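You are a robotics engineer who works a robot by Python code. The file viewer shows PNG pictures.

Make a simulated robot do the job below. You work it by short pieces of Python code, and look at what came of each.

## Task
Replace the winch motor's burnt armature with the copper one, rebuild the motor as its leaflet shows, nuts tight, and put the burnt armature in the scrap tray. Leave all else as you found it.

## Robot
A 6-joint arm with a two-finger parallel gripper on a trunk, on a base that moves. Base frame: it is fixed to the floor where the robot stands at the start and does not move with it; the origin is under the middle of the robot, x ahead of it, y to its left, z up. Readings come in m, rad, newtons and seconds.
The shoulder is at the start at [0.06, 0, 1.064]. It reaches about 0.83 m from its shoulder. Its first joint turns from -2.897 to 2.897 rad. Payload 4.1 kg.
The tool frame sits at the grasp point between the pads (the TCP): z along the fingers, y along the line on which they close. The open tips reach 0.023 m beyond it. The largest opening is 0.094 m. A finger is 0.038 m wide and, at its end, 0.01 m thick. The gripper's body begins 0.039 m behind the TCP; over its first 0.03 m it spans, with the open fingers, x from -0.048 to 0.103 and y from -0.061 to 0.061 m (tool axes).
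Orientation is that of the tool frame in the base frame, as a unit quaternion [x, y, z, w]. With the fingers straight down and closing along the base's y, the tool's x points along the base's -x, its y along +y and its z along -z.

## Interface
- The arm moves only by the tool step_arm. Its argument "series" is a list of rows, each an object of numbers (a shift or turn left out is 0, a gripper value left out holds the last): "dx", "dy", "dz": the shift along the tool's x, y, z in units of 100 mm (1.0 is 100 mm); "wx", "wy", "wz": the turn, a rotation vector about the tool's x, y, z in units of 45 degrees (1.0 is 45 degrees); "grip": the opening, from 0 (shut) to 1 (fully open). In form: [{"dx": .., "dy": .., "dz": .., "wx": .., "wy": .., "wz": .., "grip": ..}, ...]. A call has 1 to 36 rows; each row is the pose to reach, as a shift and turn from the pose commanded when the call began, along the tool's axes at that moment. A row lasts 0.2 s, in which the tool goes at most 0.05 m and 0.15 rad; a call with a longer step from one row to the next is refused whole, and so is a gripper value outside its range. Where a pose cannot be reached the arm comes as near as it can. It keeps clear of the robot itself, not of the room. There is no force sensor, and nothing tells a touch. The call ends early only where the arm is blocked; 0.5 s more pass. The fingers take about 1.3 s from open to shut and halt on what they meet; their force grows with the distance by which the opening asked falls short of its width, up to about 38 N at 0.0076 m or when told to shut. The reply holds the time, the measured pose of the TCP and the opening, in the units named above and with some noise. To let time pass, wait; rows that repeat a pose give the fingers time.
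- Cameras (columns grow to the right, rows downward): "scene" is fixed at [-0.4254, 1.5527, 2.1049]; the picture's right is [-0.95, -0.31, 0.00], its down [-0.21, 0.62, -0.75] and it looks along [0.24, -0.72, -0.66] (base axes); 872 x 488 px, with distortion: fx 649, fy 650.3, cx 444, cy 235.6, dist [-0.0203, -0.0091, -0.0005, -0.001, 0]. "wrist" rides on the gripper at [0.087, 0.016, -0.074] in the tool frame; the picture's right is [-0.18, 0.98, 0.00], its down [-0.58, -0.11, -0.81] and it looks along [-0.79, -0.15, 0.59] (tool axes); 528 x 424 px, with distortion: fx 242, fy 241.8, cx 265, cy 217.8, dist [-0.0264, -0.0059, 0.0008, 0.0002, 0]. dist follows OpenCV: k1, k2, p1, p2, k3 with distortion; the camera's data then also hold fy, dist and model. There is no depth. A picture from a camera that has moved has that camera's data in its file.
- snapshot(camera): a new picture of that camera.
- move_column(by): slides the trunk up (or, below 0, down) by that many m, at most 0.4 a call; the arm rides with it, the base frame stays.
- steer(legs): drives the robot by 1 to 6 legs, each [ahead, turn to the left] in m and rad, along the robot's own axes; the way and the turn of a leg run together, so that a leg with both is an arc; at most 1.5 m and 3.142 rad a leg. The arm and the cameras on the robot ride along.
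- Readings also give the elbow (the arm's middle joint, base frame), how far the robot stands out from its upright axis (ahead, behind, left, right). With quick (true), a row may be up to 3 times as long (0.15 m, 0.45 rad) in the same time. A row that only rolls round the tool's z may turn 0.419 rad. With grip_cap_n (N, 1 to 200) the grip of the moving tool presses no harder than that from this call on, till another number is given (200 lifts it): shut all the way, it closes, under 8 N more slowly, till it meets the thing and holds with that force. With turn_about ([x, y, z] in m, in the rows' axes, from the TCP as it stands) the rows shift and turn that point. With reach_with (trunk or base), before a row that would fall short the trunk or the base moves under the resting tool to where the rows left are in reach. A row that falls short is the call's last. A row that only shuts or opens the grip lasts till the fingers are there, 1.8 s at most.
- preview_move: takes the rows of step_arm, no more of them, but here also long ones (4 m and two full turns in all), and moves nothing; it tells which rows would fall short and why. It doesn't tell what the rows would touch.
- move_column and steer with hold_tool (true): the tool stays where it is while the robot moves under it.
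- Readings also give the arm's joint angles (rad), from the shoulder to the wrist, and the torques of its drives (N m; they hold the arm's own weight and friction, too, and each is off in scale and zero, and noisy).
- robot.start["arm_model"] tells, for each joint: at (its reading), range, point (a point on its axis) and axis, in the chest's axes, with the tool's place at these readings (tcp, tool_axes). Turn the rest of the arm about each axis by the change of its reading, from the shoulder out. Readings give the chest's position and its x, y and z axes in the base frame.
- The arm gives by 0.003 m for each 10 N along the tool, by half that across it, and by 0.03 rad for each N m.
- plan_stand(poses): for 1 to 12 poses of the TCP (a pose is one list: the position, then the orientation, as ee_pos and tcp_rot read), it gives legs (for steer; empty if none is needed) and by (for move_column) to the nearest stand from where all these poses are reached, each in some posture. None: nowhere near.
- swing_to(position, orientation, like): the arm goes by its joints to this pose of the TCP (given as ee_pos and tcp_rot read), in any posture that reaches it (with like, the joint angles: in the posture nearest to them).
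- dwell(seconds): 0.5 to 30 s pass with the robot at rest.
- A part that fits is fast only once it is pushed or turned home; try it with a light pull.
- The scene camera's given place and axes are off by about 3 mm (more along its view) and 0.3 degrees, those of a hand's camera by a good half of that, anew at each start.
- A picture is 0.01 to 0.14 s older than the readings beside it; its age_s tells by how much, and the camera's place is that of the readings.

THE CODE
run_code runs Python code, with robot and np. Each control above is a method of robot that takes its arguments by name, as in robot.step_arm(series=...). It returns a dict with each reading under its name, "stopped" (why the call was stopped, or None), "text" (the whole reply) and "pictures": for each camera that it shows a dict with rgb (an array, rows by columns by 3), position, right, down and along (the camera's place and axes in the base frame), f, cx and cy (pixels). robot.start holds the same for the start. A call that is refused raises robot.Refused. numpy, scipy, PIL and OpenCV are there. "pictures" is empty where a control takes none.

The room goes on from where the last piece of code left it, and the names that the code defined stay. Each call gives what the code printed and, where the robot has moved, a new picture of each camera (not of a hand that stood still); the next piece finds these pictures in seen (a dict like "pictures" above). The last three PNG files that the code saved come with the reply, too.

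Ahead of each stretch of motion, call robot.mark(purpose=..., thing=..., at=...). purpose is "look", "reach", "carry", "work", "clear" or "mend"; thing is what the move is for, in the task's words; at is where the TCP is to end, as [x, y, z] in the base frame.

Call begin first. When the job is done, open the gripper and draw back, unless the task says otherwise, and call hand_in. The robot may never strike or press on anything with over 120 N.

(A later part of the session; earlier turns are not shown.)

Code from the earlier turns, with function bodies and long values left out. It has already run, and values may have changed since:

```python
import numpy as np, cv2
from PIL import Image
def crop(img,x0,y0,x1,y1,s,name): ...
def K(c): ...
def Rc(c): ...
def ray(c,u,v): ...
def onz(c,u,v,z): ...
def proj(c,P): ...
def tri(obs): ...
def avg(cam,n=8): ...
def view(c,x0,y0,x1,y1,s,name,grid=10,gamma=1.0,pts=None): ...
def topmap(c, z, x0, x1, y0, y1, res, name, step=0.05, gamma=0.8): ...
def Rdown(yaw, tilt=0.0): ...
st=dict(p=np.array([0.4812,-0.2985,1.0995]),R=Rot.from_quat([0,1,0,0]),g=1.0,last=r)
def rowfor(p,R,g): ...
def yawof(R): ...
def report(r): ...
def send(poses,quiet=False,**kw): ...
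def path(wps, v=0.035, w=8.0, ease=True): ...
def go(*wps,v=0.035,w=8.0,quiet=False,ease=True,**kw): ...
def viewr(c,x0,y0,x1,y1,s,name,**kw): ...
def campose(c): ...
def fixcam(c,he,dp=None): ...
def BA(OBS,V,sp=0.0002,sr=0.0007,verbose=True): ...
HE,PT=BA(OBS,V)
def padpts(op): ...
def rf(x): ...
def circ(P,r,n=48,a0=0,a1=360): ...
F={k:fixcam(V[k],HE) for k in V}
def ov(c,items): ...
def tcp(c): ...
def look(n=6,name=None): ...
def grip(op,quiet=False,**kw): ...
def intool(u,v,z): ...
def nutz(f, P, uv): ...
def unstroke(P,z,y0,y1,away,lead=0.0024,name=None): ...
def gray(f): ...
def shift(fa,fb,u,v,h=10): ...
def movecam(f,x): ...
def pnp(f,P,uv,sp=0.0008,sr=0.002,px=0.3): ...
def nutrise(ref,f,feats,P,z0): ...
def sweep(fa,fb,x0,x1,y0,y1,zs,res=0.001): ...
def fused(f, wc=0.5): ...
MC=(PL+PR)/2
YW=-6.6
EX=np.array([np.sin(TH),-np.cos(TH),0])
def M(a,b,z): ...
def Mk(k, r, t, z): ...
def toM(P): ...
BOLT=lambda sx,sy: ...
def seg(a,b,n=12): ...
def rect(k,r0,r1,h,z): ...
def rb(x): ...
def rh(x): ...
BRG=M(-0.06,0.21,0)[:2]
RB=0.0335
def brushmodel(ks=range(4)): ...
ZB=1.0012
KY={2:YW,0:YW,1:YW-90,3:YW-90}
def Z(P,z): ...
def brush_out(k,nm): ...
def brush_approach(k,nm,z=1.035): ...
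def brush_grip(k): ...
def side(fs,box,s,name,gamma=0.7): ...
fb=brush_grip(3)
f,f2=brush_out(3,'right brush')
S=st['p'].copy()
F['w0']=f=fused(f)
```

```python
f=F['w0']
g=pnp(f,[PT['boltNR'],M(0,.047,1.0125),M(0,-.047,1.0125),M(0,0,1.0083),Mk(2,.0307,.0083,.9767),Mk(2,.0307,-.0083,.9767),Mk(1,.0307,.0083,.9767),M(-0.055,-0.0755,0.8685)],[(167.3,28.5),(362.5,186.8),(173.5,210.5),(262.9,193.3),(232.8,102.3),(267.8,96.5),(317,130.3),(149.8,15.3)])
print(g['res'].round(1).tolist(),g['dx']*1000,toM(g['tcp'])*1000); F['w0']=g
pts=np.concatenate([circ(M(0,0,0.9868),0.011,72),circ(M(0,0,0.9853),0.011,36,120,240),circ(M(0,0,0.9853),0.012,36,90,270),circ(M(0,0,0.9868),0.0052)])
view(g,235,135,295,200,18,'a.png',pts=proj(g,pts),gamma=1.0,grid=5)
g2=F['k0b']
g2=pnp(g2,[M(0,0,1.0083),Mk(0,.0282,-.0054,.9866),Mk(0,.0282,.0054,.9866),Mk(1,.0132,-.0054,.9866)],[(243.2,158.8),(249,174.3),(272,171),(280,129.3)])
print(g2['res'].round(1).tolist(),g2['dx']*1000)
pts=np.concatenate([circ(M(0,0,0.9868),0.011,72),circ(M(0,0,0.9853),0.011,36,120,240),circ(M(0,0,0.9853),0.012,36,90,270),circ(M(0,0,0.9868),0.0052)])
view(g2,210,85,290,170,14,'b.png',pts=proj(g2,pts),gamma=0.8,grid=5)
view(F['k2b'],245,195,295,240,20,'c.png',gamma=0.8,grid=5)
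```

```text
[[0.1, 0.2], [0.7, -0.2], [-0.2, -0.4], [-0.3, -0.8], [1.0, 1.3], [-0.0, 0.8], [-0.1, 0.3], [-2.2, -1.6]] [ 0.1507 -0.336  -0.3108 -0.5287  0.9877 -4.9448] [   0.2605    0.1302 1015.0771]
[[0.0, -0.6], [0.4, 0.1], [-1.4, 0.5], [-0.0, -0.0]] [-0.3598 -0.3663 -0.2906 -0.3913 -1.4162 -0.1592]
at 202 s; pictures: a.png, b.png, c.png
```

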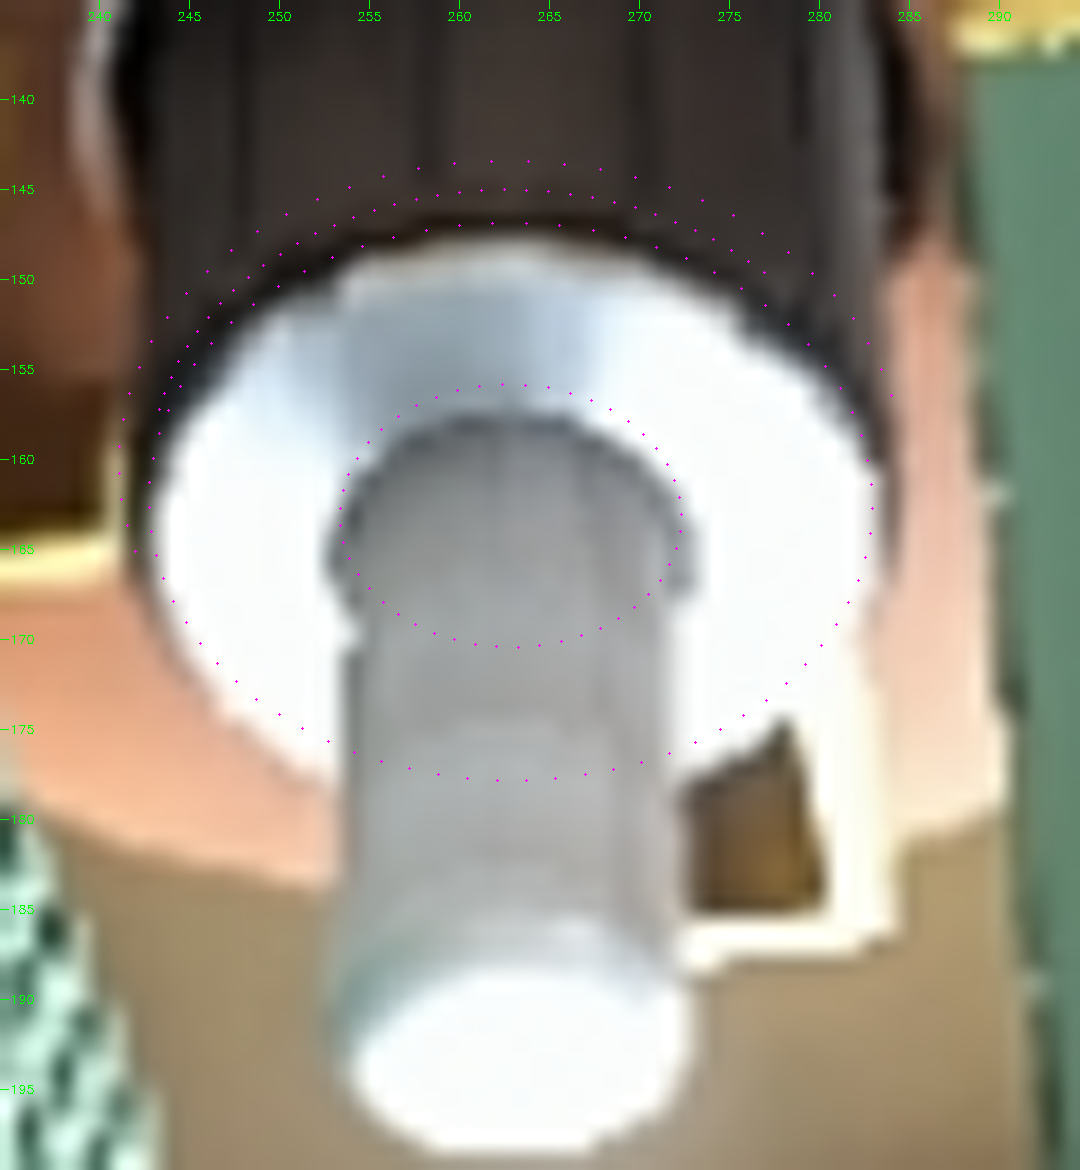

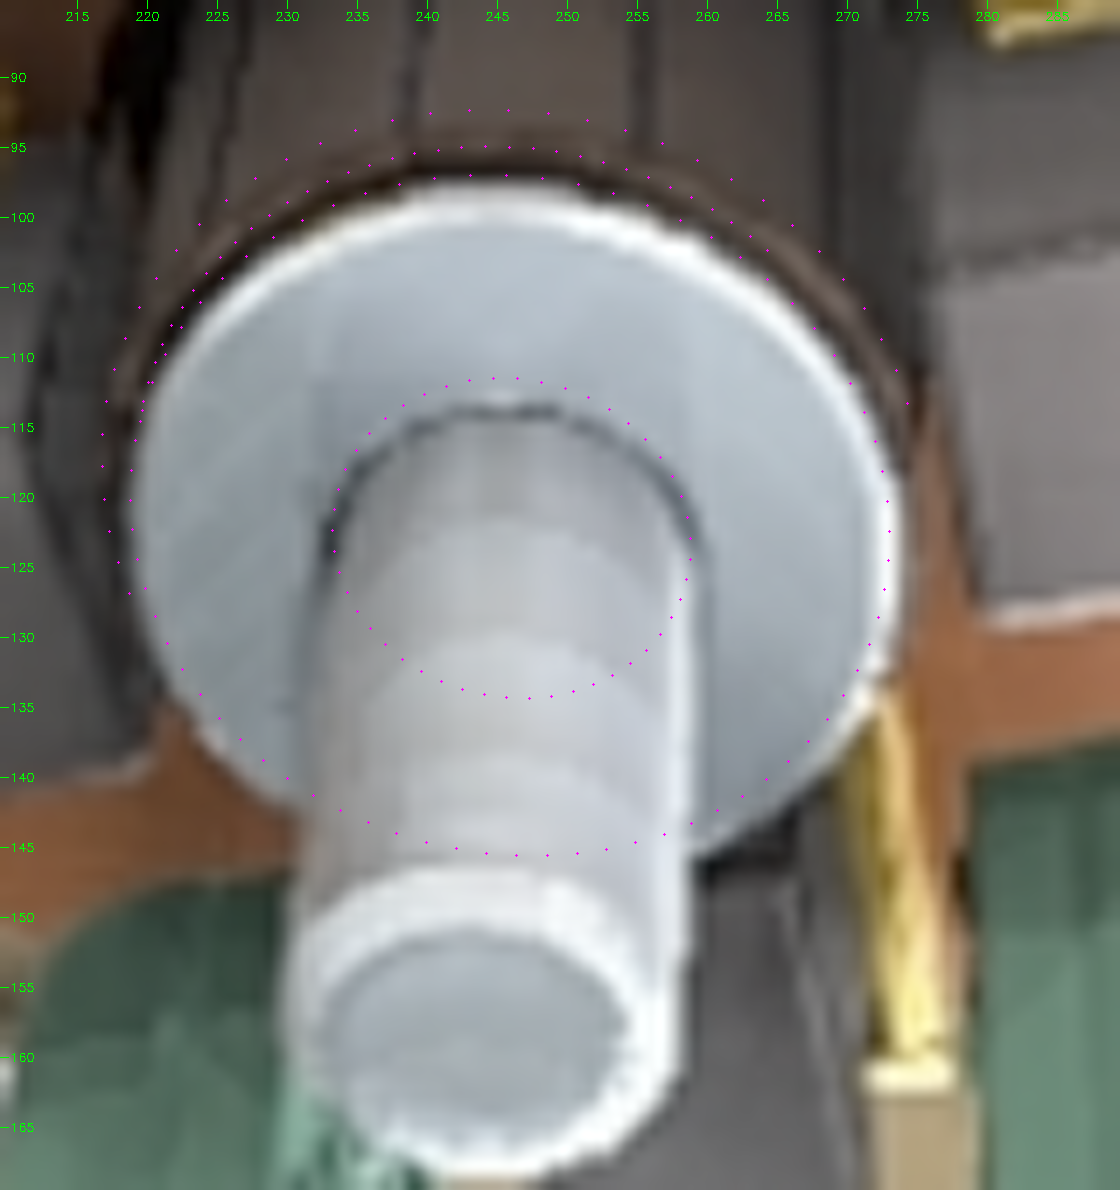

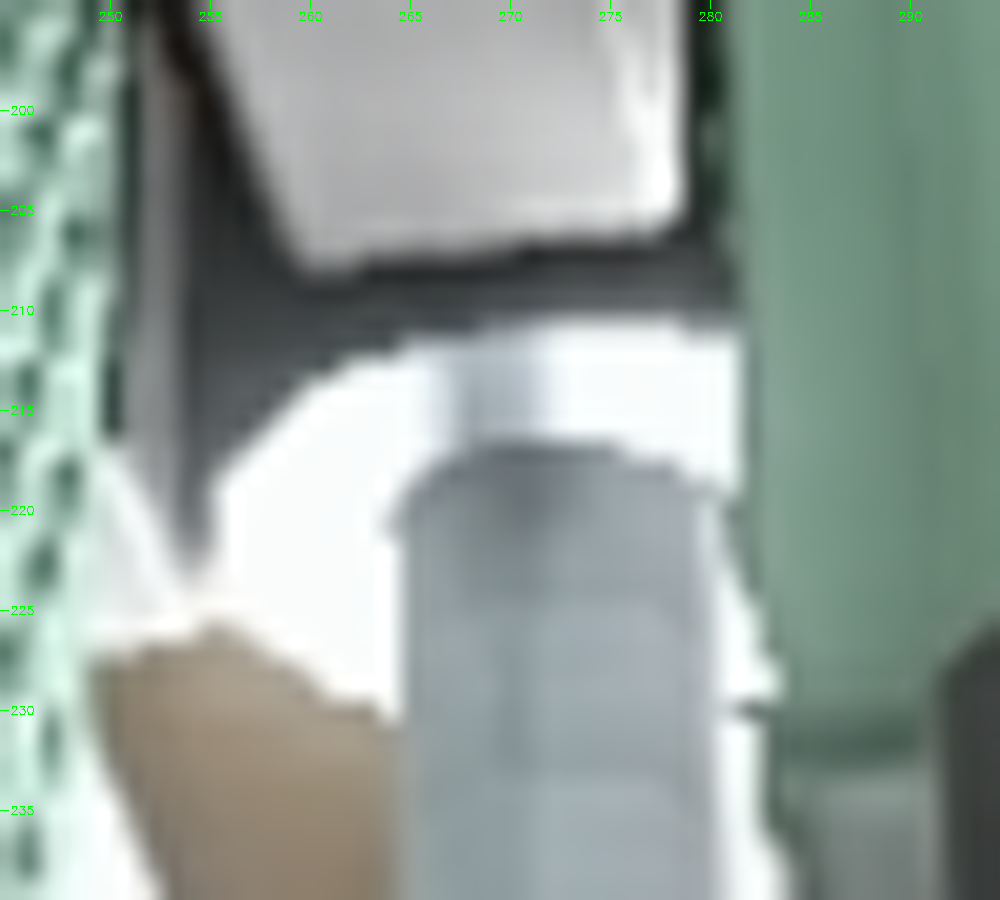

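```python
def track(ref,f,P3,h=7,verbose=True,**kw):
    # follow known points from a registered picture into a new one, then fit the pose
    a=proj(ref,P3); b=proj(f,P3)
    p,ok,e=cv2.calcOpticalFlowPyrLK(gray(ref).astype(np.uint8),gray(f).astype(np.uint8),np.float32(a[:,None]),np.float32(b[:,None]).copy(),winSize=(2*h+1,2*h+1),maxLevel=0,criteria=(3,60,0.001),flags=cv2.OPTFLOW_USE_INITIAL_FLOW)
    g=pnp(f,P3,p[:,0],**kw)
    if verbose: print('   reg tcp(M) mm',(toM(g['tcp'])*1000).round(2),'cmd',(toM(st['p'])*1000).round(2),'rot',np.degrees((g['R']*st['R'].inv()).as_rotvec()).round(2),'res',np.abs(g['res']).max(1).round(1))
    return g
FW=[PT['boltNR'],M(0,.047,1.0115),M(0,-.047,1.0115),M(0,0,1.0083),Mk(2,.0307,.0083,.9767),Mk(2,.0307,-.0083,.9767),M(-0.008,0.053,0.882),M(0,0.053,0.9685),M(0,-0.053,0.9685)]
r=go(([*MC,1.0103],YW,0,0.027),v=0.002)
f=look(12,name='w1'); F['w1']=g=track(F['w0'],f,FW)
pts=np.concatenate([circ(M(0,0,0.9882),0.011,72),circ(M(0,0,0.9866),0.012,36,90,270)])
view(g,215,130,310,215,12,'a.png',pts=proj(g,pts),gamma=1.0,grid=5)
```

```text
t 203.5 pos [ 0.623  -0.0828  1.0104] err mm [ 0.4 -0.2  0.1] rot err deg [ 0.11 -0.01  0.18] yaw -6.4 open 0.0279 
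   q [0.223, 0.159, 0.0, 2.077, 0.0, 0.904, -0.112] tq [0.32, -9.89, -0.57, -6.5, 0.02, 0.02, -0.18]
   true tcp [ 0.6224 -0.0819  1.0108] err mm [-0.22  0.7   0.47] rot [-0.1  -0.02  0.18]
   reg tcp(M) mm [   0.96    0.36 1009.94] cmd [   0.     0.  1010.3] rot [-0.06  0.04  0.08] res [0.1 0.4 0.3 0.2 0.1 0.2 0.2 0.1 0.4]
at 204 s; pictures: scene, wrist, a.png
```

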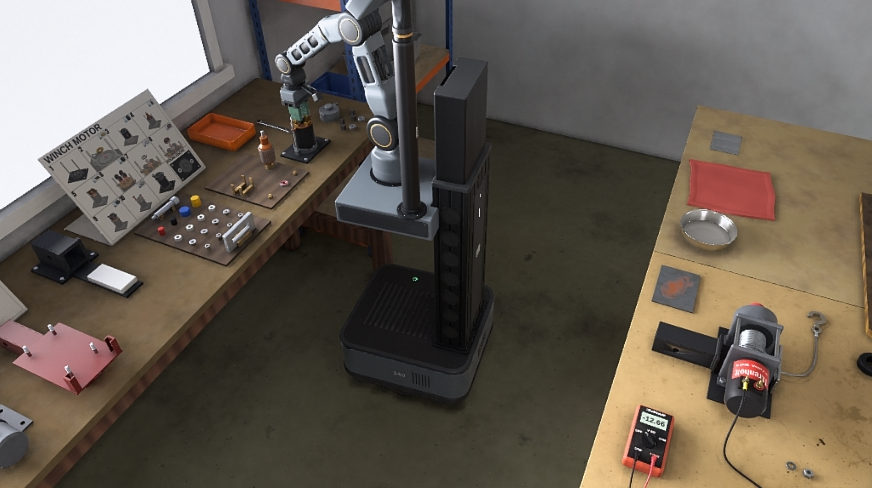

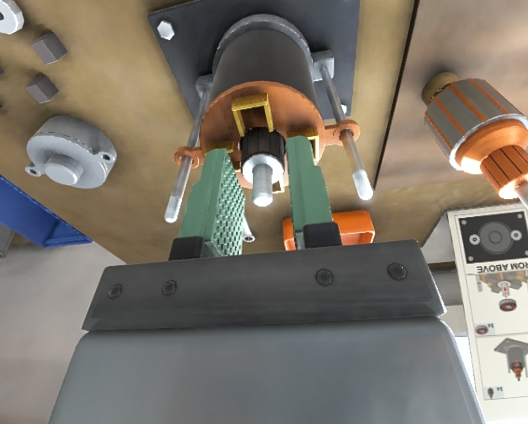

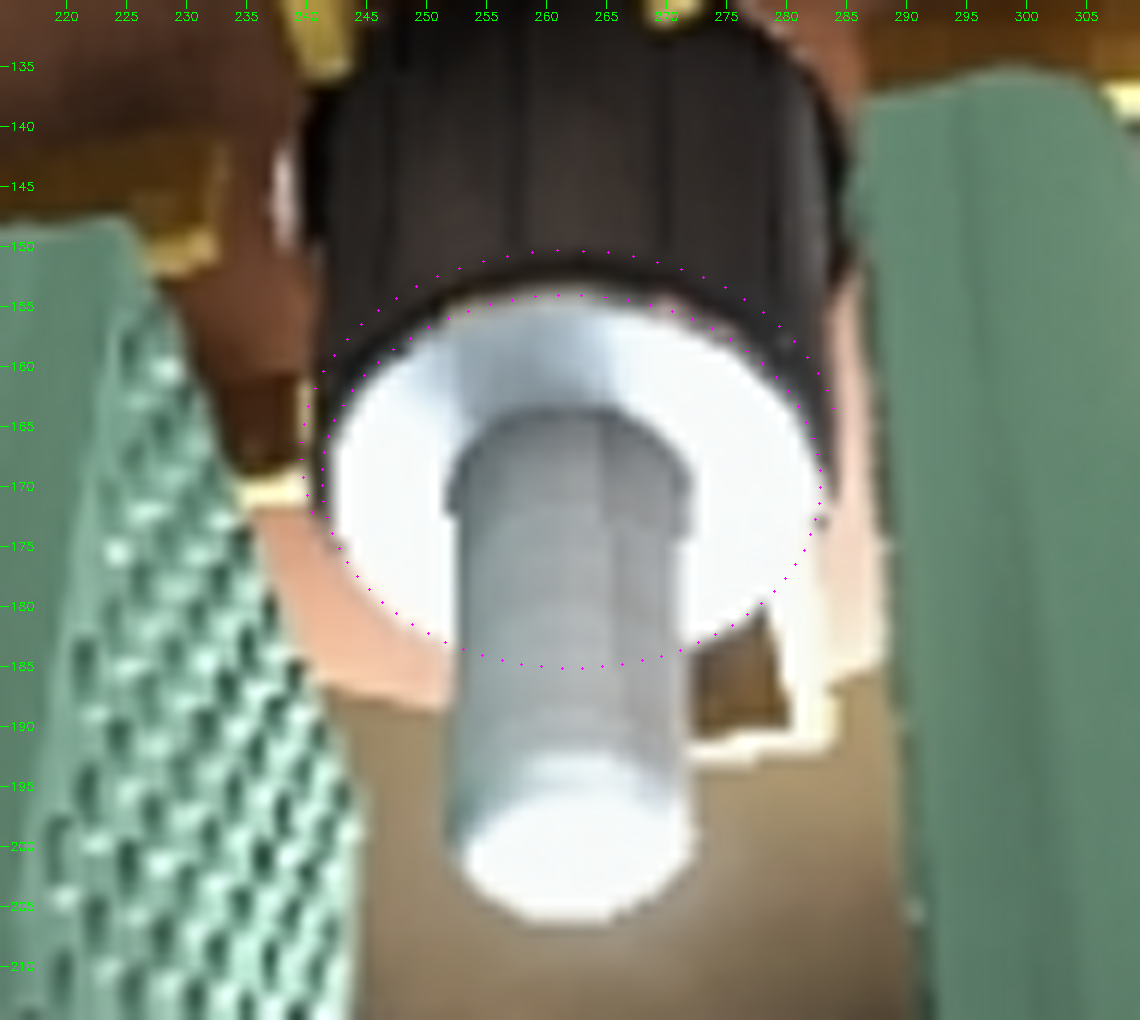

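```python
r=grip(0,grip_cap_n=14)
f=look(12,name='w2'); F['w2']=g=track(F['w0'],f,FW)
view(g,215,130,310,215,12,'a.png',grid=5)
```

```text
t 205.5 pos [ 0.6229 -0.0829  1.0106] err mm [ 0.3 -0.3  0.3] rot err deg [ 0.11 -0.12  0.18] yaw -6.4 open 0.0102 
   q [0.223, 0.159, 0.0, 2.079, 0.0, 0.904, -0.112] tq [0.33, -9.6, -0.61, -6.55, 0.06, 0.01, -0.14]
   true tcp [ 0.6223 -0.0821  1.011 ] err mm [-0.3   0.53  0.72] rot [-0.16 -0.03  0.18]
   reg tcp(M) mm [   0.86    0.15 1010.17] cmd [   0.     0.  1010.3] rot [-0.06  0.06  0.13] res [0.1 0.1 0.1 0.3 0.  0.2 0.3 0.3 0.2]
at 206 s; pictures: scene, wrist, a.png
```

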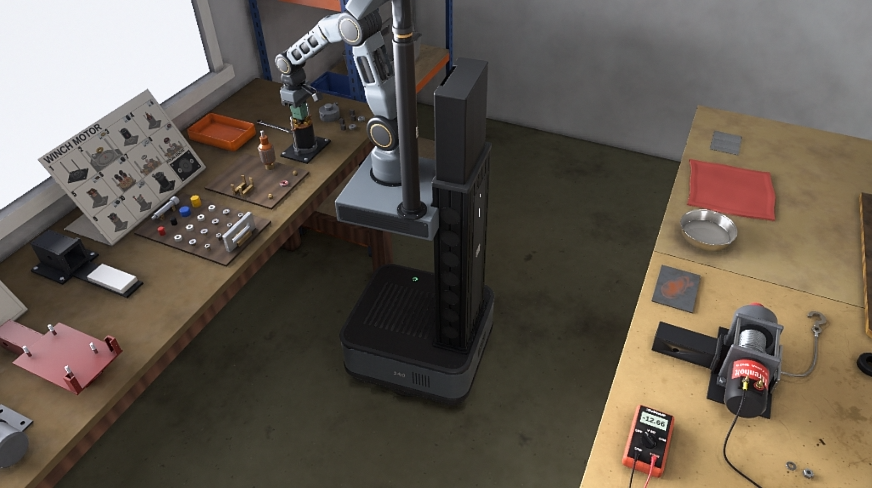

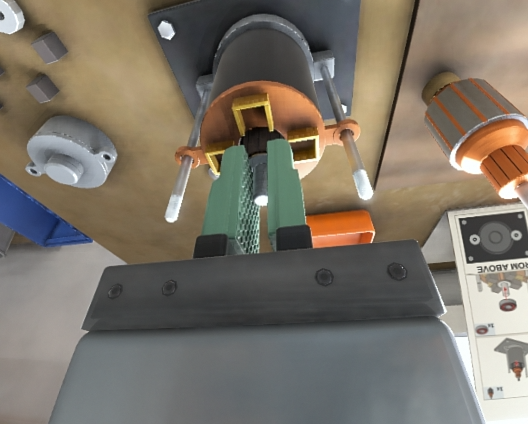

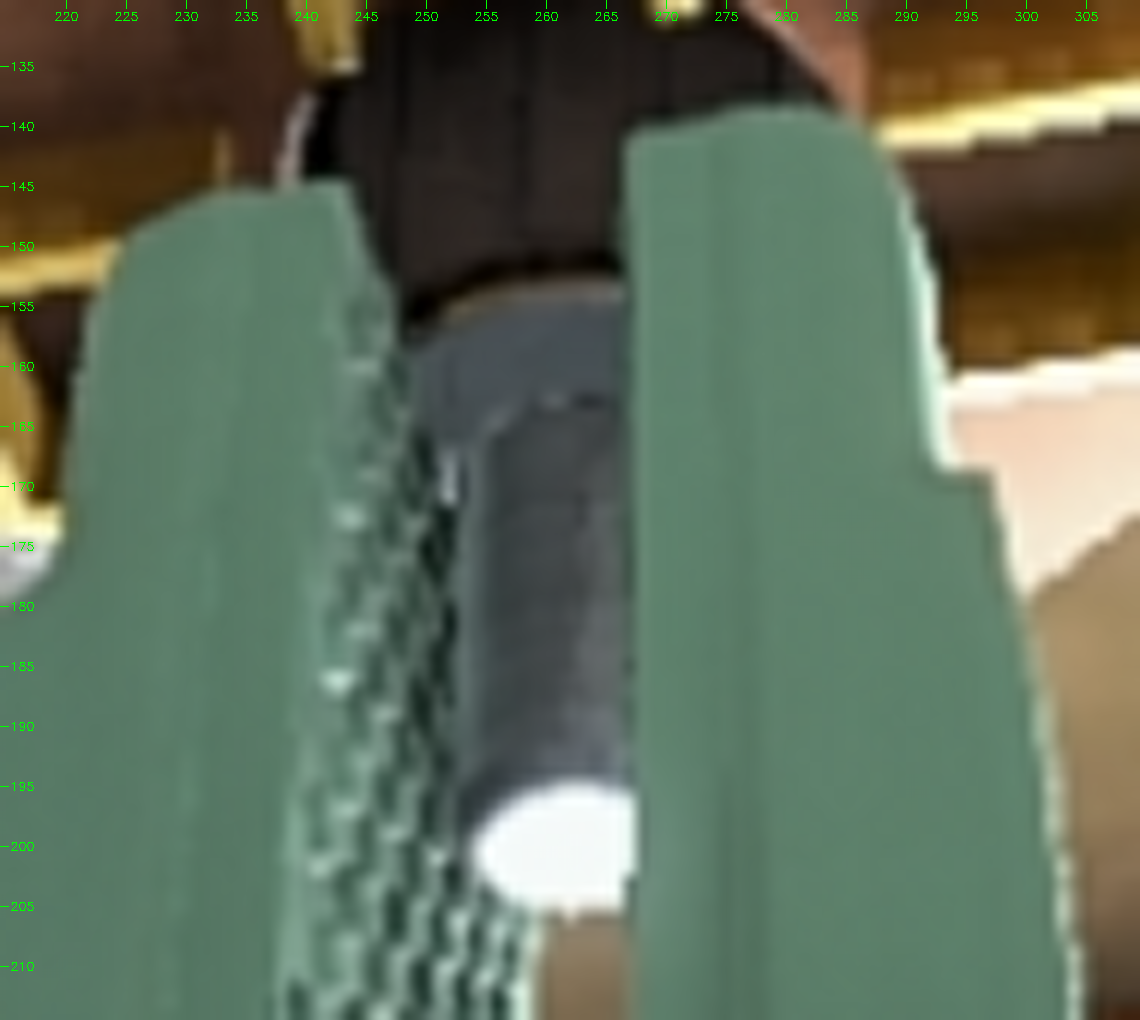

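```python
robot.mark(purpose='mend',thing='steel washer',at=[*MC,1.009])
r=grip(0.028,quiet=True)
r=go(([*MC,1.0089],),v=0.002)
f=look(12,name='w3'); F['w3']=g=track(F['w0'],f,FW)
view(g,215,130,310,215,12,'a.png',grid=5)
```

```text
t 206.8 pos [ 0.6222 -0.0821  1.0092] err mm [-0.4  0.5  0.3] rot err deg [-0.01 -0.11  0.18] yaw -6.4 open 0.0278 
   q [0.223, 0.161, 0.0, 2.079, -0.002, 0.901, -0.11] tq [0.33, -9.49, -0.7, -6.06, 0.04, -0.08, -0.16]
   true tcp [ 0.6229 -0.0809  1.0096] err mm [0.25 1.71 0.67] rot [-0.18 -0.13  0.25]
   reg tcp(M) mm [   0.83    0.39 1008.88] cmd [   0.     0.  1008.9] rot [-0.16 -0.03  0.11] res [0.3 0.4 0.2 0.3 0.1 0.2 0.1 0.2 0.3]
at 207 s; pictures: scene, wrist, a.png
```

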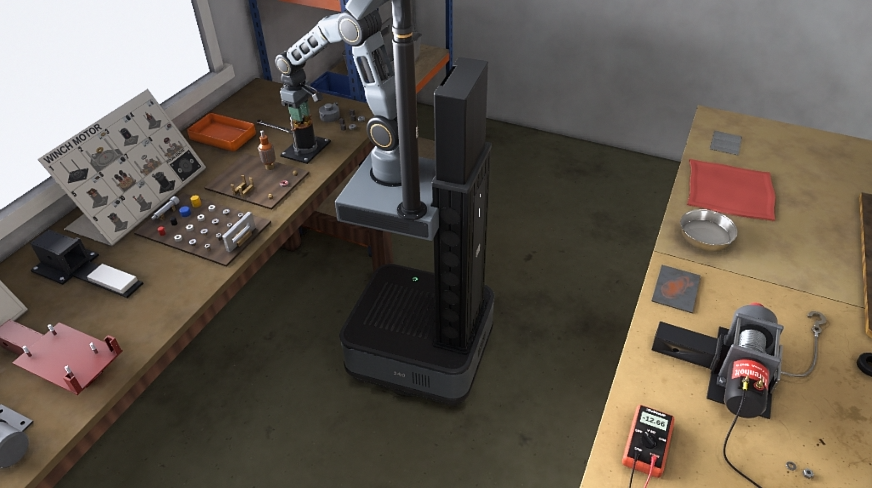

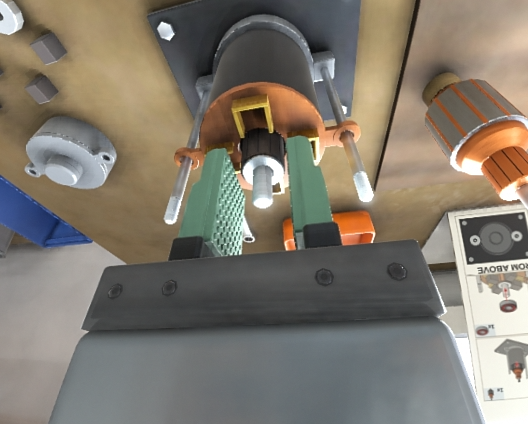

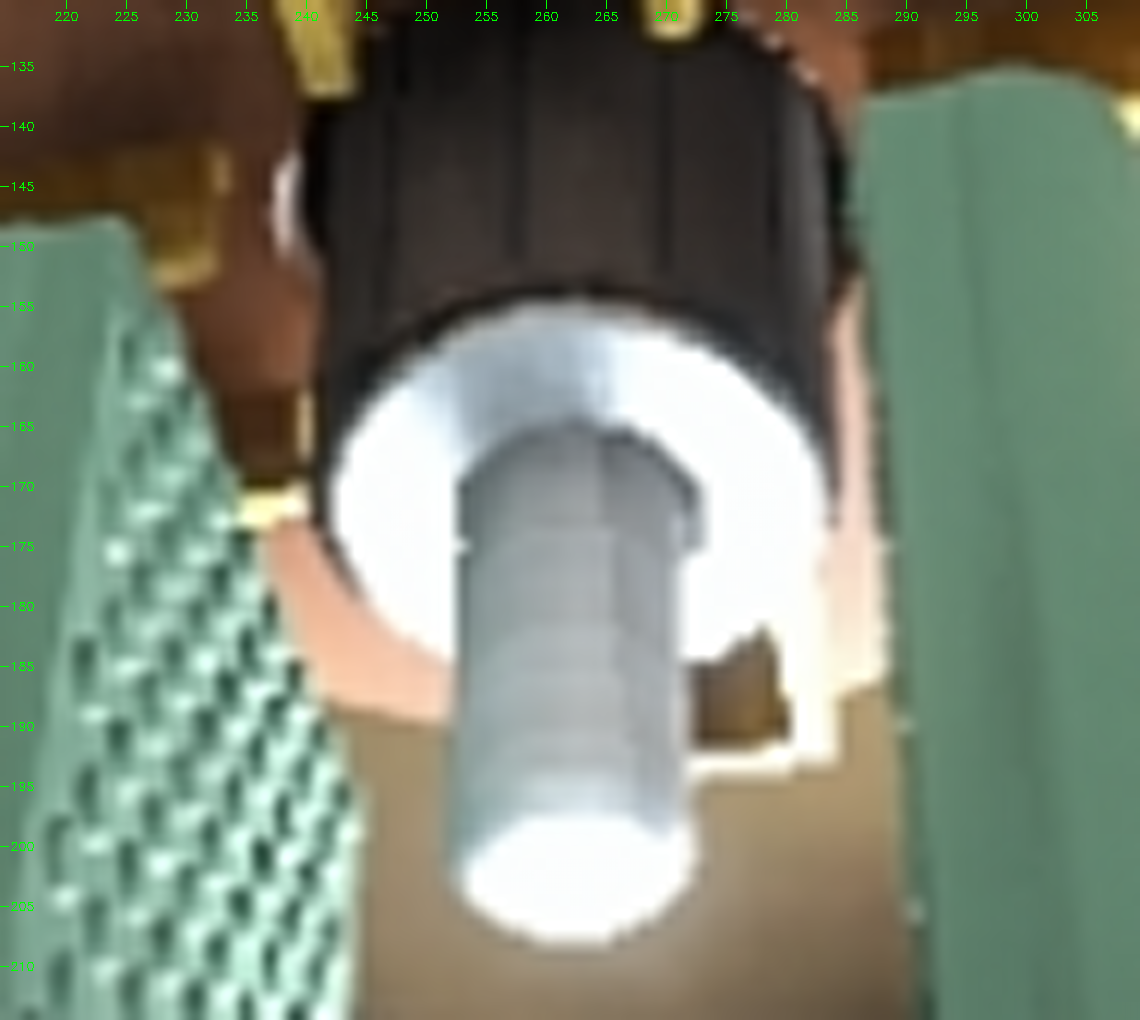

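```python
r=grip(0)
f=look(12,name='w4'); F['w4']=g=track(F['w0'],f,FW)
view(g,215,130,310,215,12,'a.png',grid=5)
```

```text
t 208.3 pos [ 0.6221 -0.082   1.0089] err mm [-0.5  0.6  0. ] rot err deg [-0.01 -0.11  0.18] yaw -6.4 open 0.0215 
   q [0.223, 0.161, 0.0, 2.08, -0.002, 0.899, -0.11] tq [0.03, -9.96, -0.39, -6.44, 0.07, 0.0, -0.16]
   true tcp [ 0.6228 -0.0807  1.0094] err mm [0.14 1.89 0.47] rot [-0.2  -0.12  0.26]
   reg tcp(M) mm [   0.77    0.45 1008.49] cmd [   0.     0.  1008.9] rot [-0.18 -0.01  0.09] res [0.3 0.4 0.2 0.1 0.1 0.2 0.1 0.2 0.2]
at 208 s; pictures: scene, wrist, a.png
```

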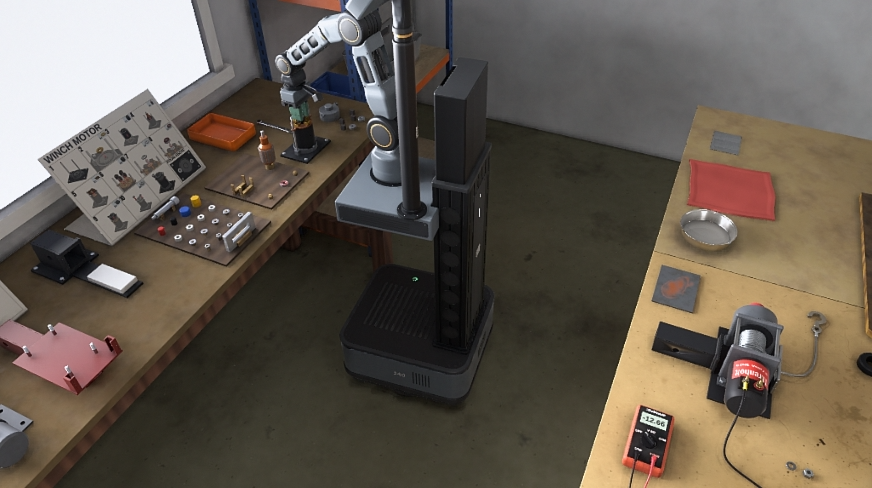

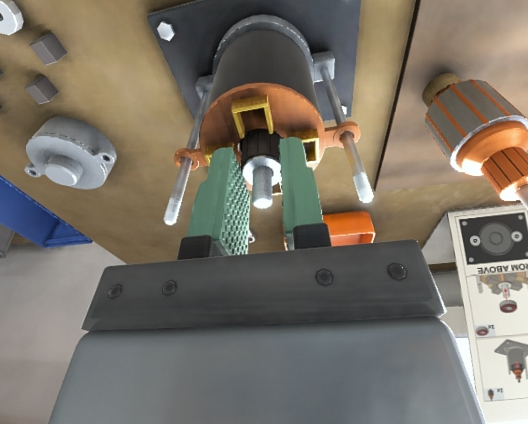

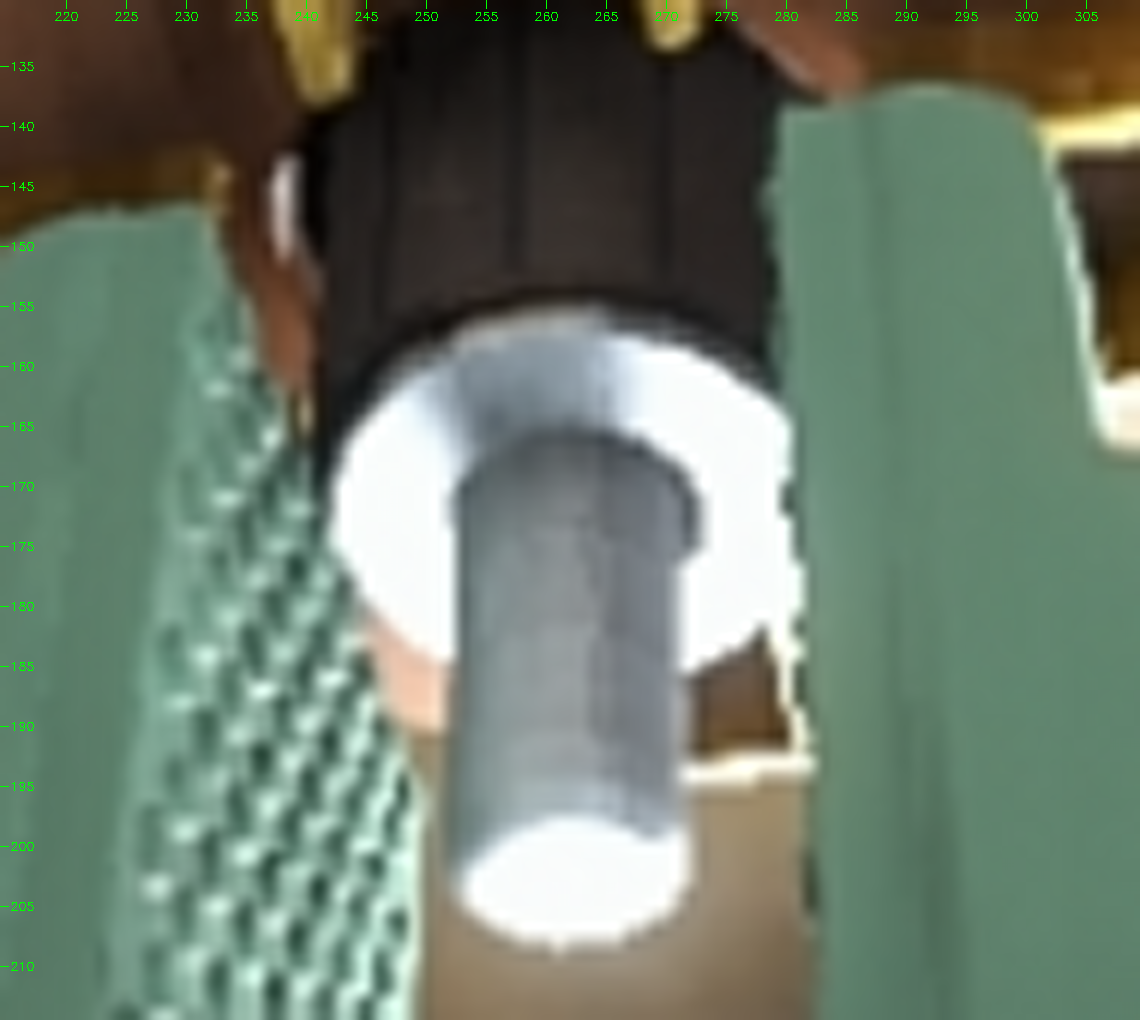

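```python
robot.mark(purpose='carry',thing='steel washer',at=[*MC,1.05])
r=go(([*MC,1.015],),v=0.0015)
f=look(12,name='w5'); F['w5']=g=track(F['w0'],f,FW)
view(g,215,130,310,215,12,'a.png',grid=5)
```

```text
t 209.7 pos [ 0.6231 -0.0817  1.0152] err mm [0.5 0.9 0.2] rot err deg [0.   0.   0.18] yaw -6.4 open 0.0215 
   q [0.223, 0.15, 0.0, 2.072, -0.002, 0.918, -0.112] tq [0.57, -10.13, -0.47, -6.78, 0.01, 0.04, -0.19]
   true tcp [ 0.6221 -0.0835  1.0152] err mm [-0.5  -0.92  0.24] rot [-0.19 -0.1   0.18]
   reg tcp(M) mm [   0.76   -0.03 1014.68] cmd [   0.    0. 1015.] rot [-0.18 -0.03  0.09] res [0.3 0.1 0.1 0.4 0.1 0.2 0.1 0.1 0.2]
at 210 s; pictures: scene, wrist, a.png
```

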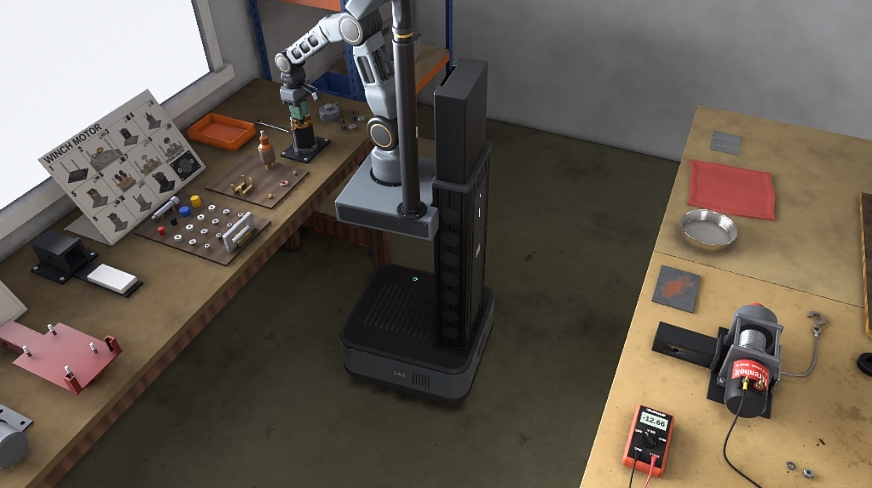

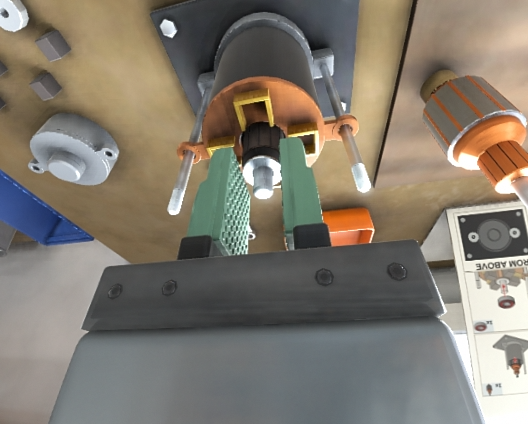

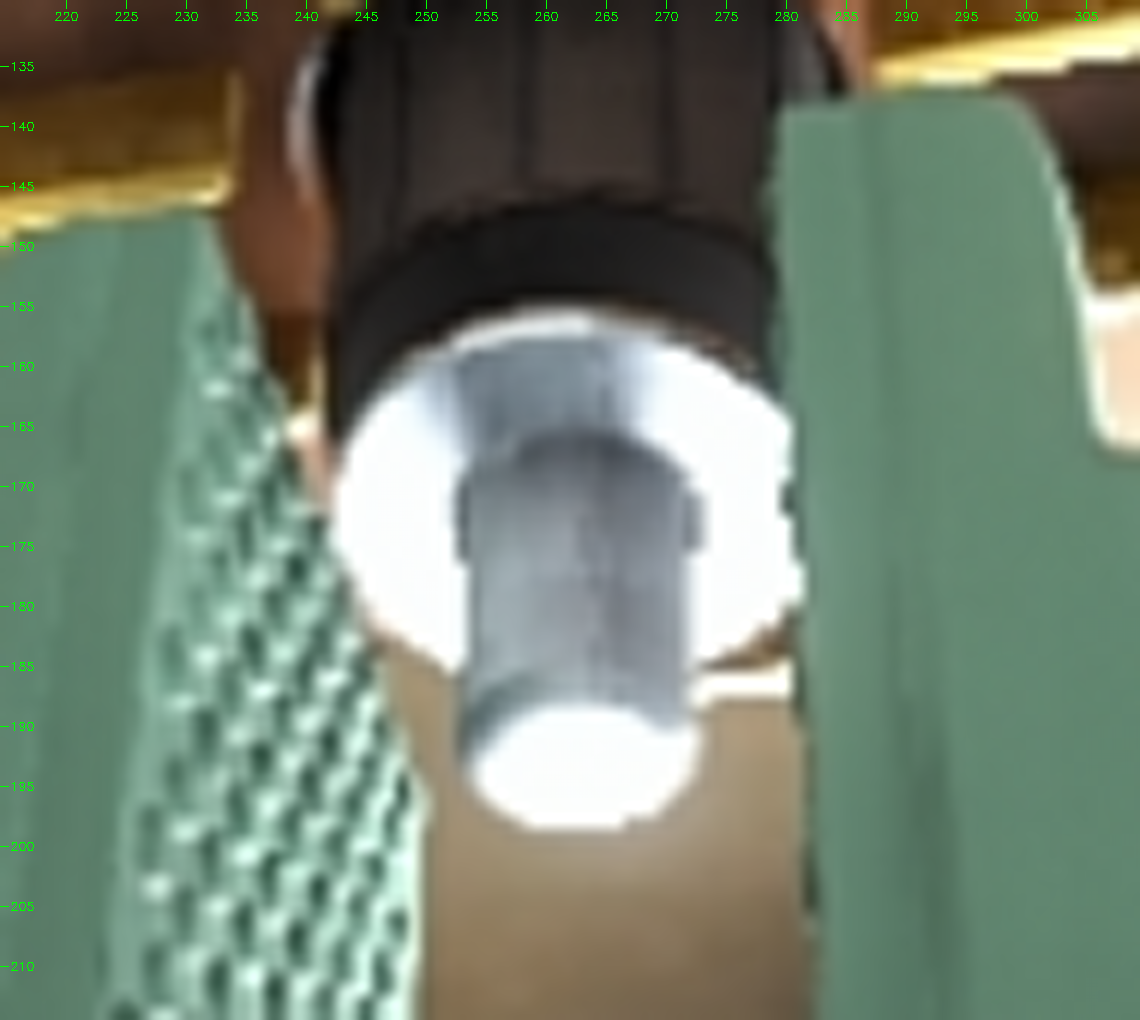

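```python
r=go(([*MC,1.036],),v=0.004,quiet=True)
PEG=np.array([0.5797,0.0733,0.8816])
robot.mark(purpose='carry',thing='steel washer',at=list(Z(PEG,0.9005)))
T=PEG+0.0008*EX
r=go(([*MC,1.05],),(M(-0.03,0.06,1.06),),(Z(T,1.01),),(Z(T,0.928),),v=0.028)
f=look(12,name='w6'); F['w6']=f=fused(f)
view(f,215,110,310,205,12,'a.png',grid=5,pts=proj(f,np.concatenate([circ(PEG,0.0045),circ(Z(PEG,0.878),0.008),circ(Z(PEG,0.868),0.008)])))
```

```text
t 214.1 pos [0.5812 0.0722 0.9296] err mm [ 0.7 -1.   1.6] rot err deg [0.   0.   0.18] yaw -6.4 open 0.0215 
   q [-0.223, 0.229, 0.0, 2.304, -0.003, 0.609, 0.339] tq [0.52, -9.89, -0.51, -5.14, 0.06, 0.05, -0.18]
   true tcp [0.5783 0.074  0.9282] err mm [-2.19  0.76  0.18] rot [-0.17 -0.14  0.24]
at 214 s; pictures: scene, wrist, a.png
```

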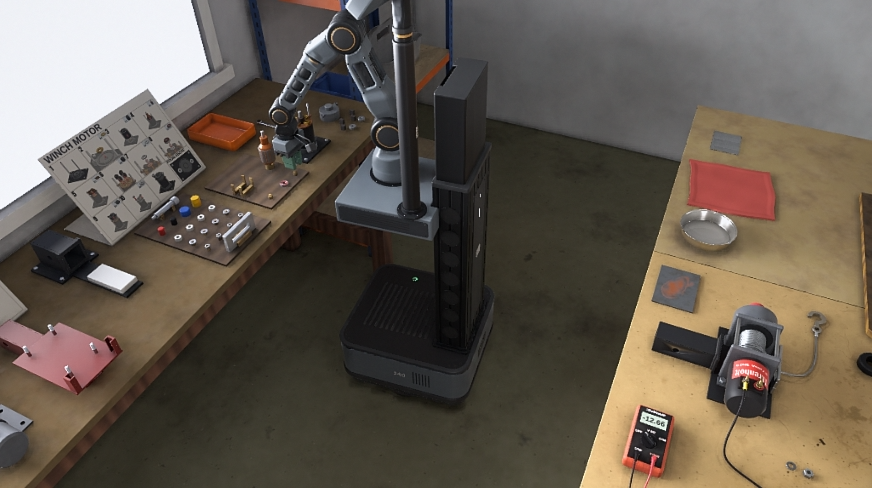

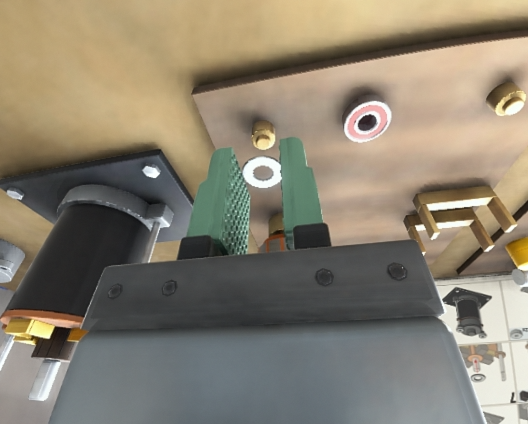

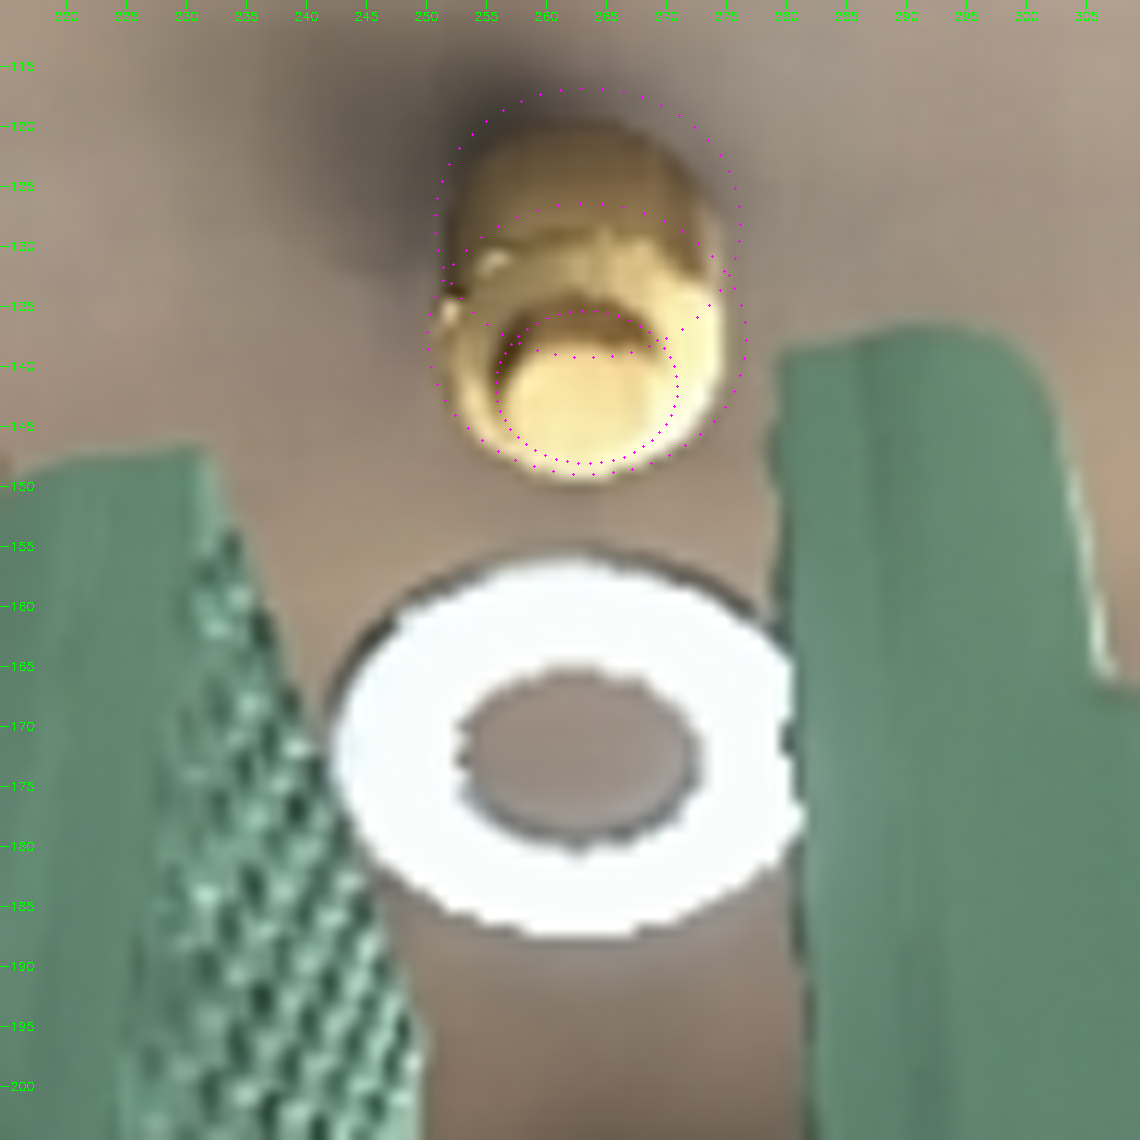

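```python
def patches(items,h=14,s=10,name='a.png',cols=5,gamma=0.8):
    ims=[]
    for nm,f,u,v in items:
        x0=int(round(u))-h;y0=int(round(v))-h
        big=cv2.copyMakeBorder(f['rgb'],60,60,60,60,cv2.BORDER_CONSTANT)
        a=big[y0+60:y0+60+2*h+1,x0+60:x0+60+2*h+1].astype(np.float32)/255
        a=np.ascontiguousarray((np.clip(cv2.resize(a,None,fx=s,fy=s,interpolation=cv2.INTER_CUBIC),0,1)**gamma*255).astype(np.uint8))
        X=int((u-x0+.5)*s);Y=int((v-y0+.5)*s); cv2.drawMarker(a,(X,Y),(255,0,255),cv2.MARKER_CROSS,9,1)
        cv2.putText(a,'%s %.1f,%.1f'%(nm,u,v),(2,12),0,0.45,(0,255,0),1); ims.append(a)
    while len(ims)%cols: ims.append(np.zeros_like(ims[0]))
    Image.fromarray(np.concatenate([np.concatenate(ims[i:i+cols],1) for i in range(0,len(ims),cols)],0)).save(name)
K3=dict(boltNL=PT['boltNL'],boltNR=PT['boltNR'],corner=np.array([0.5462,0.0422,0.868]),peg1=PEG,peg2=np.array([0.5943,0.2083,0.8816]),shaft=M(0,0,1.0088),plNL=M(-0.055,0.075,0.8685))
it=[]
for v in ['w6','b5','l0','W2','k2d']:
    for k,P in K3.items():
        u=proj(F[v],P)[0]
        if 3<u[0]<525 and 3<u[1]<420: it.append((v+' '+k,F[v],*u))
patches(it,h=12,s=10,cols=6)
```

```text
at 214 s; pictures: a.png
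```

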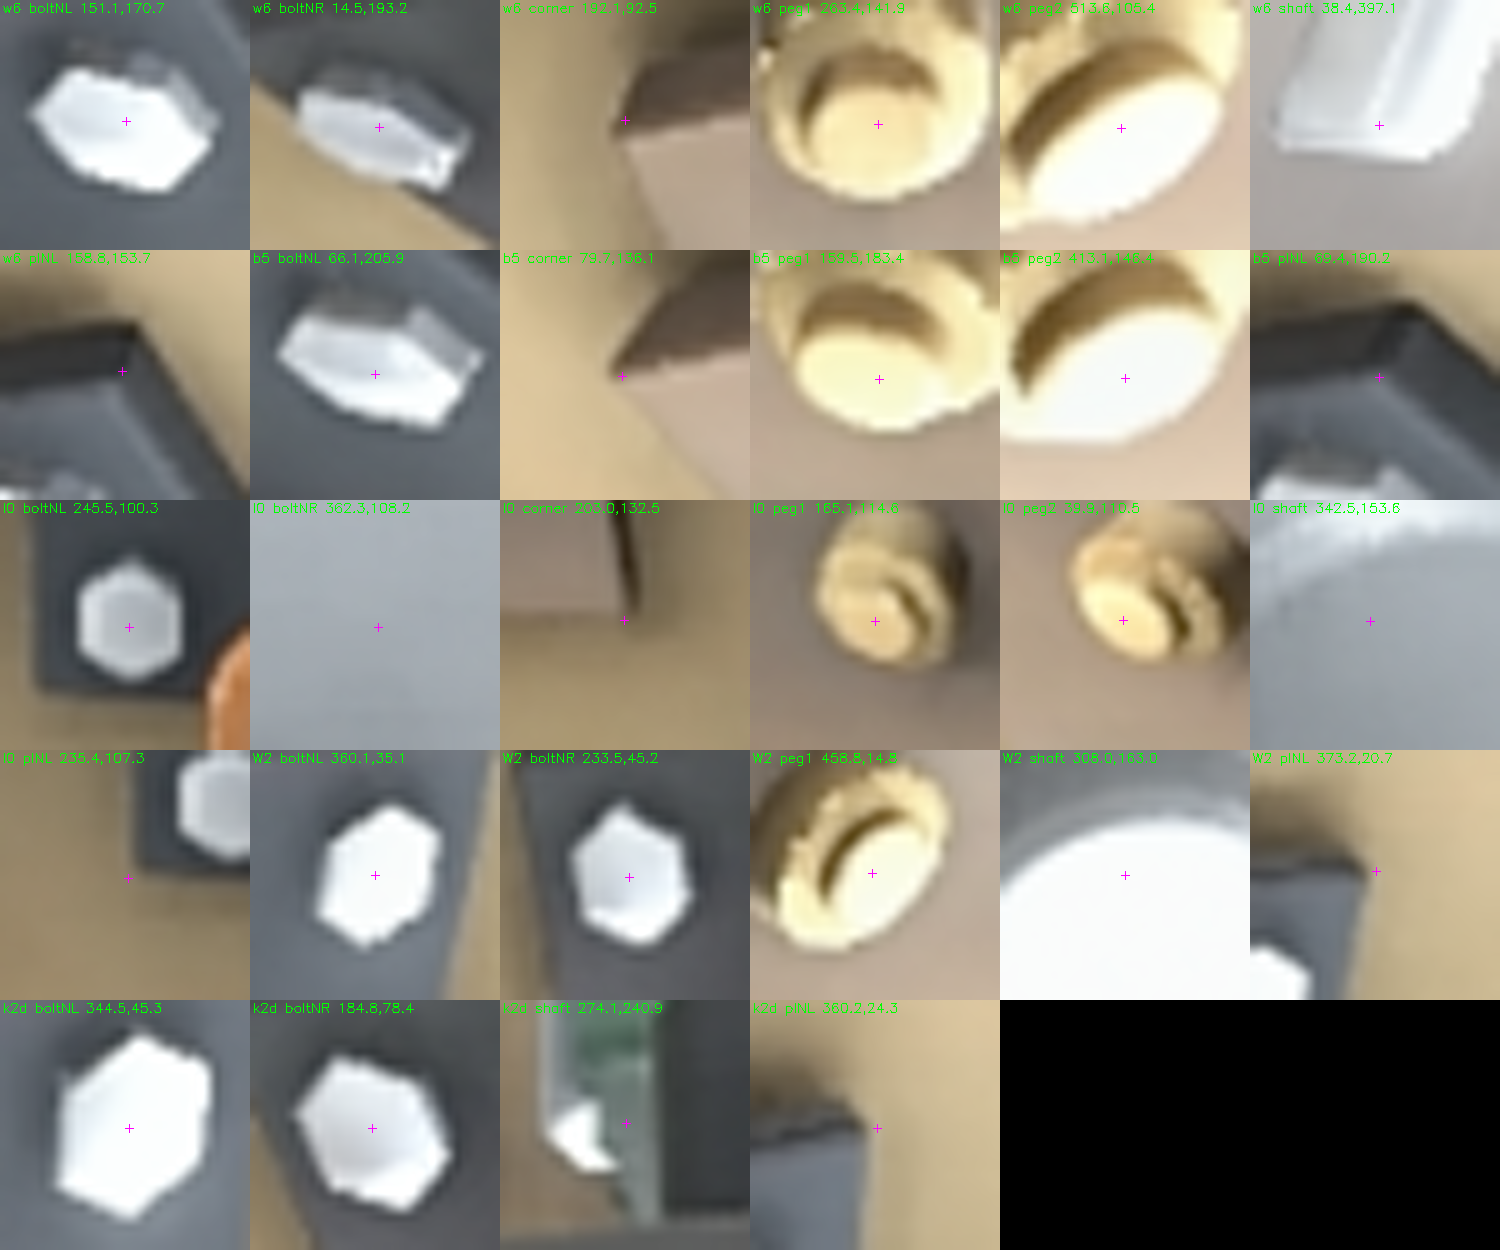

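```python
g=pnp(F['w6'],[K3[k] for k in ['boltNL','boltNR','corner','peg1','peg2','shaft']],[(150.6,171.6),(14.3,194.3),(191,94),(262.8,143.6),(514,107.3),(36.3,399.3)],px=0.5)
print(g['res'].round(1).tolist(),g['dx']*1000,(g['tcp']-st['p'])*1000); F['w6']=g
wt=intool(262.6,173,0.0203); print('washer in tool',wt*1000)
wpos=g['tcp']+g['R'].apply(wt); d=onz(g,262.8,143.6,PEG[2])-wpos; print('peg-washer',d*1000)
T=st['p']+Z(d,0)
r=go((Z(T,0.9075),),v=0.005)
f=look(12,name='w7')
FP=[K3['boltNL'],K3['corner'],K3['peg2'],K3['plNL'],Z(BRG,0.875),K3['boltNR']]
F['w7']=g=track(F['w6'],f,FP)
wpos=g['tcp']+g['R'].apply(wt); print('peg-washer',(PEG-wpos)*1000)
view(g,225,135,300,200,15,'a.png',grid=5,pts=proj(g,np.concatenate([circ(PEG,0.0042)])))
```

```text
[[-0.3, 0.4], [-0.7, -0.0], [0.3, -0.0], [-0.0, -0.1], [0.0, -0.1], [0.5, -0.2]] [-0.0563  0.4542 -1.1295 -0.7374  2.27    0.322 ] [-0.428   0.3926 -0.6844]
washer in tool [ 0.6022 -0.126  20.3   ]
peg-washer [  0.3007  -0.1863 -25.4158]
t 215.8 pos [0.5795 0.0733 0.9066] err mm [-1.3  0.3 -0.9] rot err deg [0.   0.   0.18] yaw -6.4 open 0.0215 
   q [-0.223, 0.288, 0.0, 2.309, -0.003, 0.545, 0.337] tq [0.41, -10.06, -0.56, -4.8, 0.06, -0.07, -0.16]
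   true tcp [0.5807 0.0741 0.9074] err mm [-0.11  1.11 -0.11] rot [-0.13 -0.03  0.3 ]
   reg tcp(M) mm [-60.53 150.56 907.69] cmd [-59.45 149.81 907.5 ] rot [-0.16 -0.02  0.04] res [0.9 0.3 0.1 1.  1.6 2.2]
peg-washer [ 0.4927 -0.4804 -5.7918]
at 216 s; pictures: scene, wrist, a.png
```

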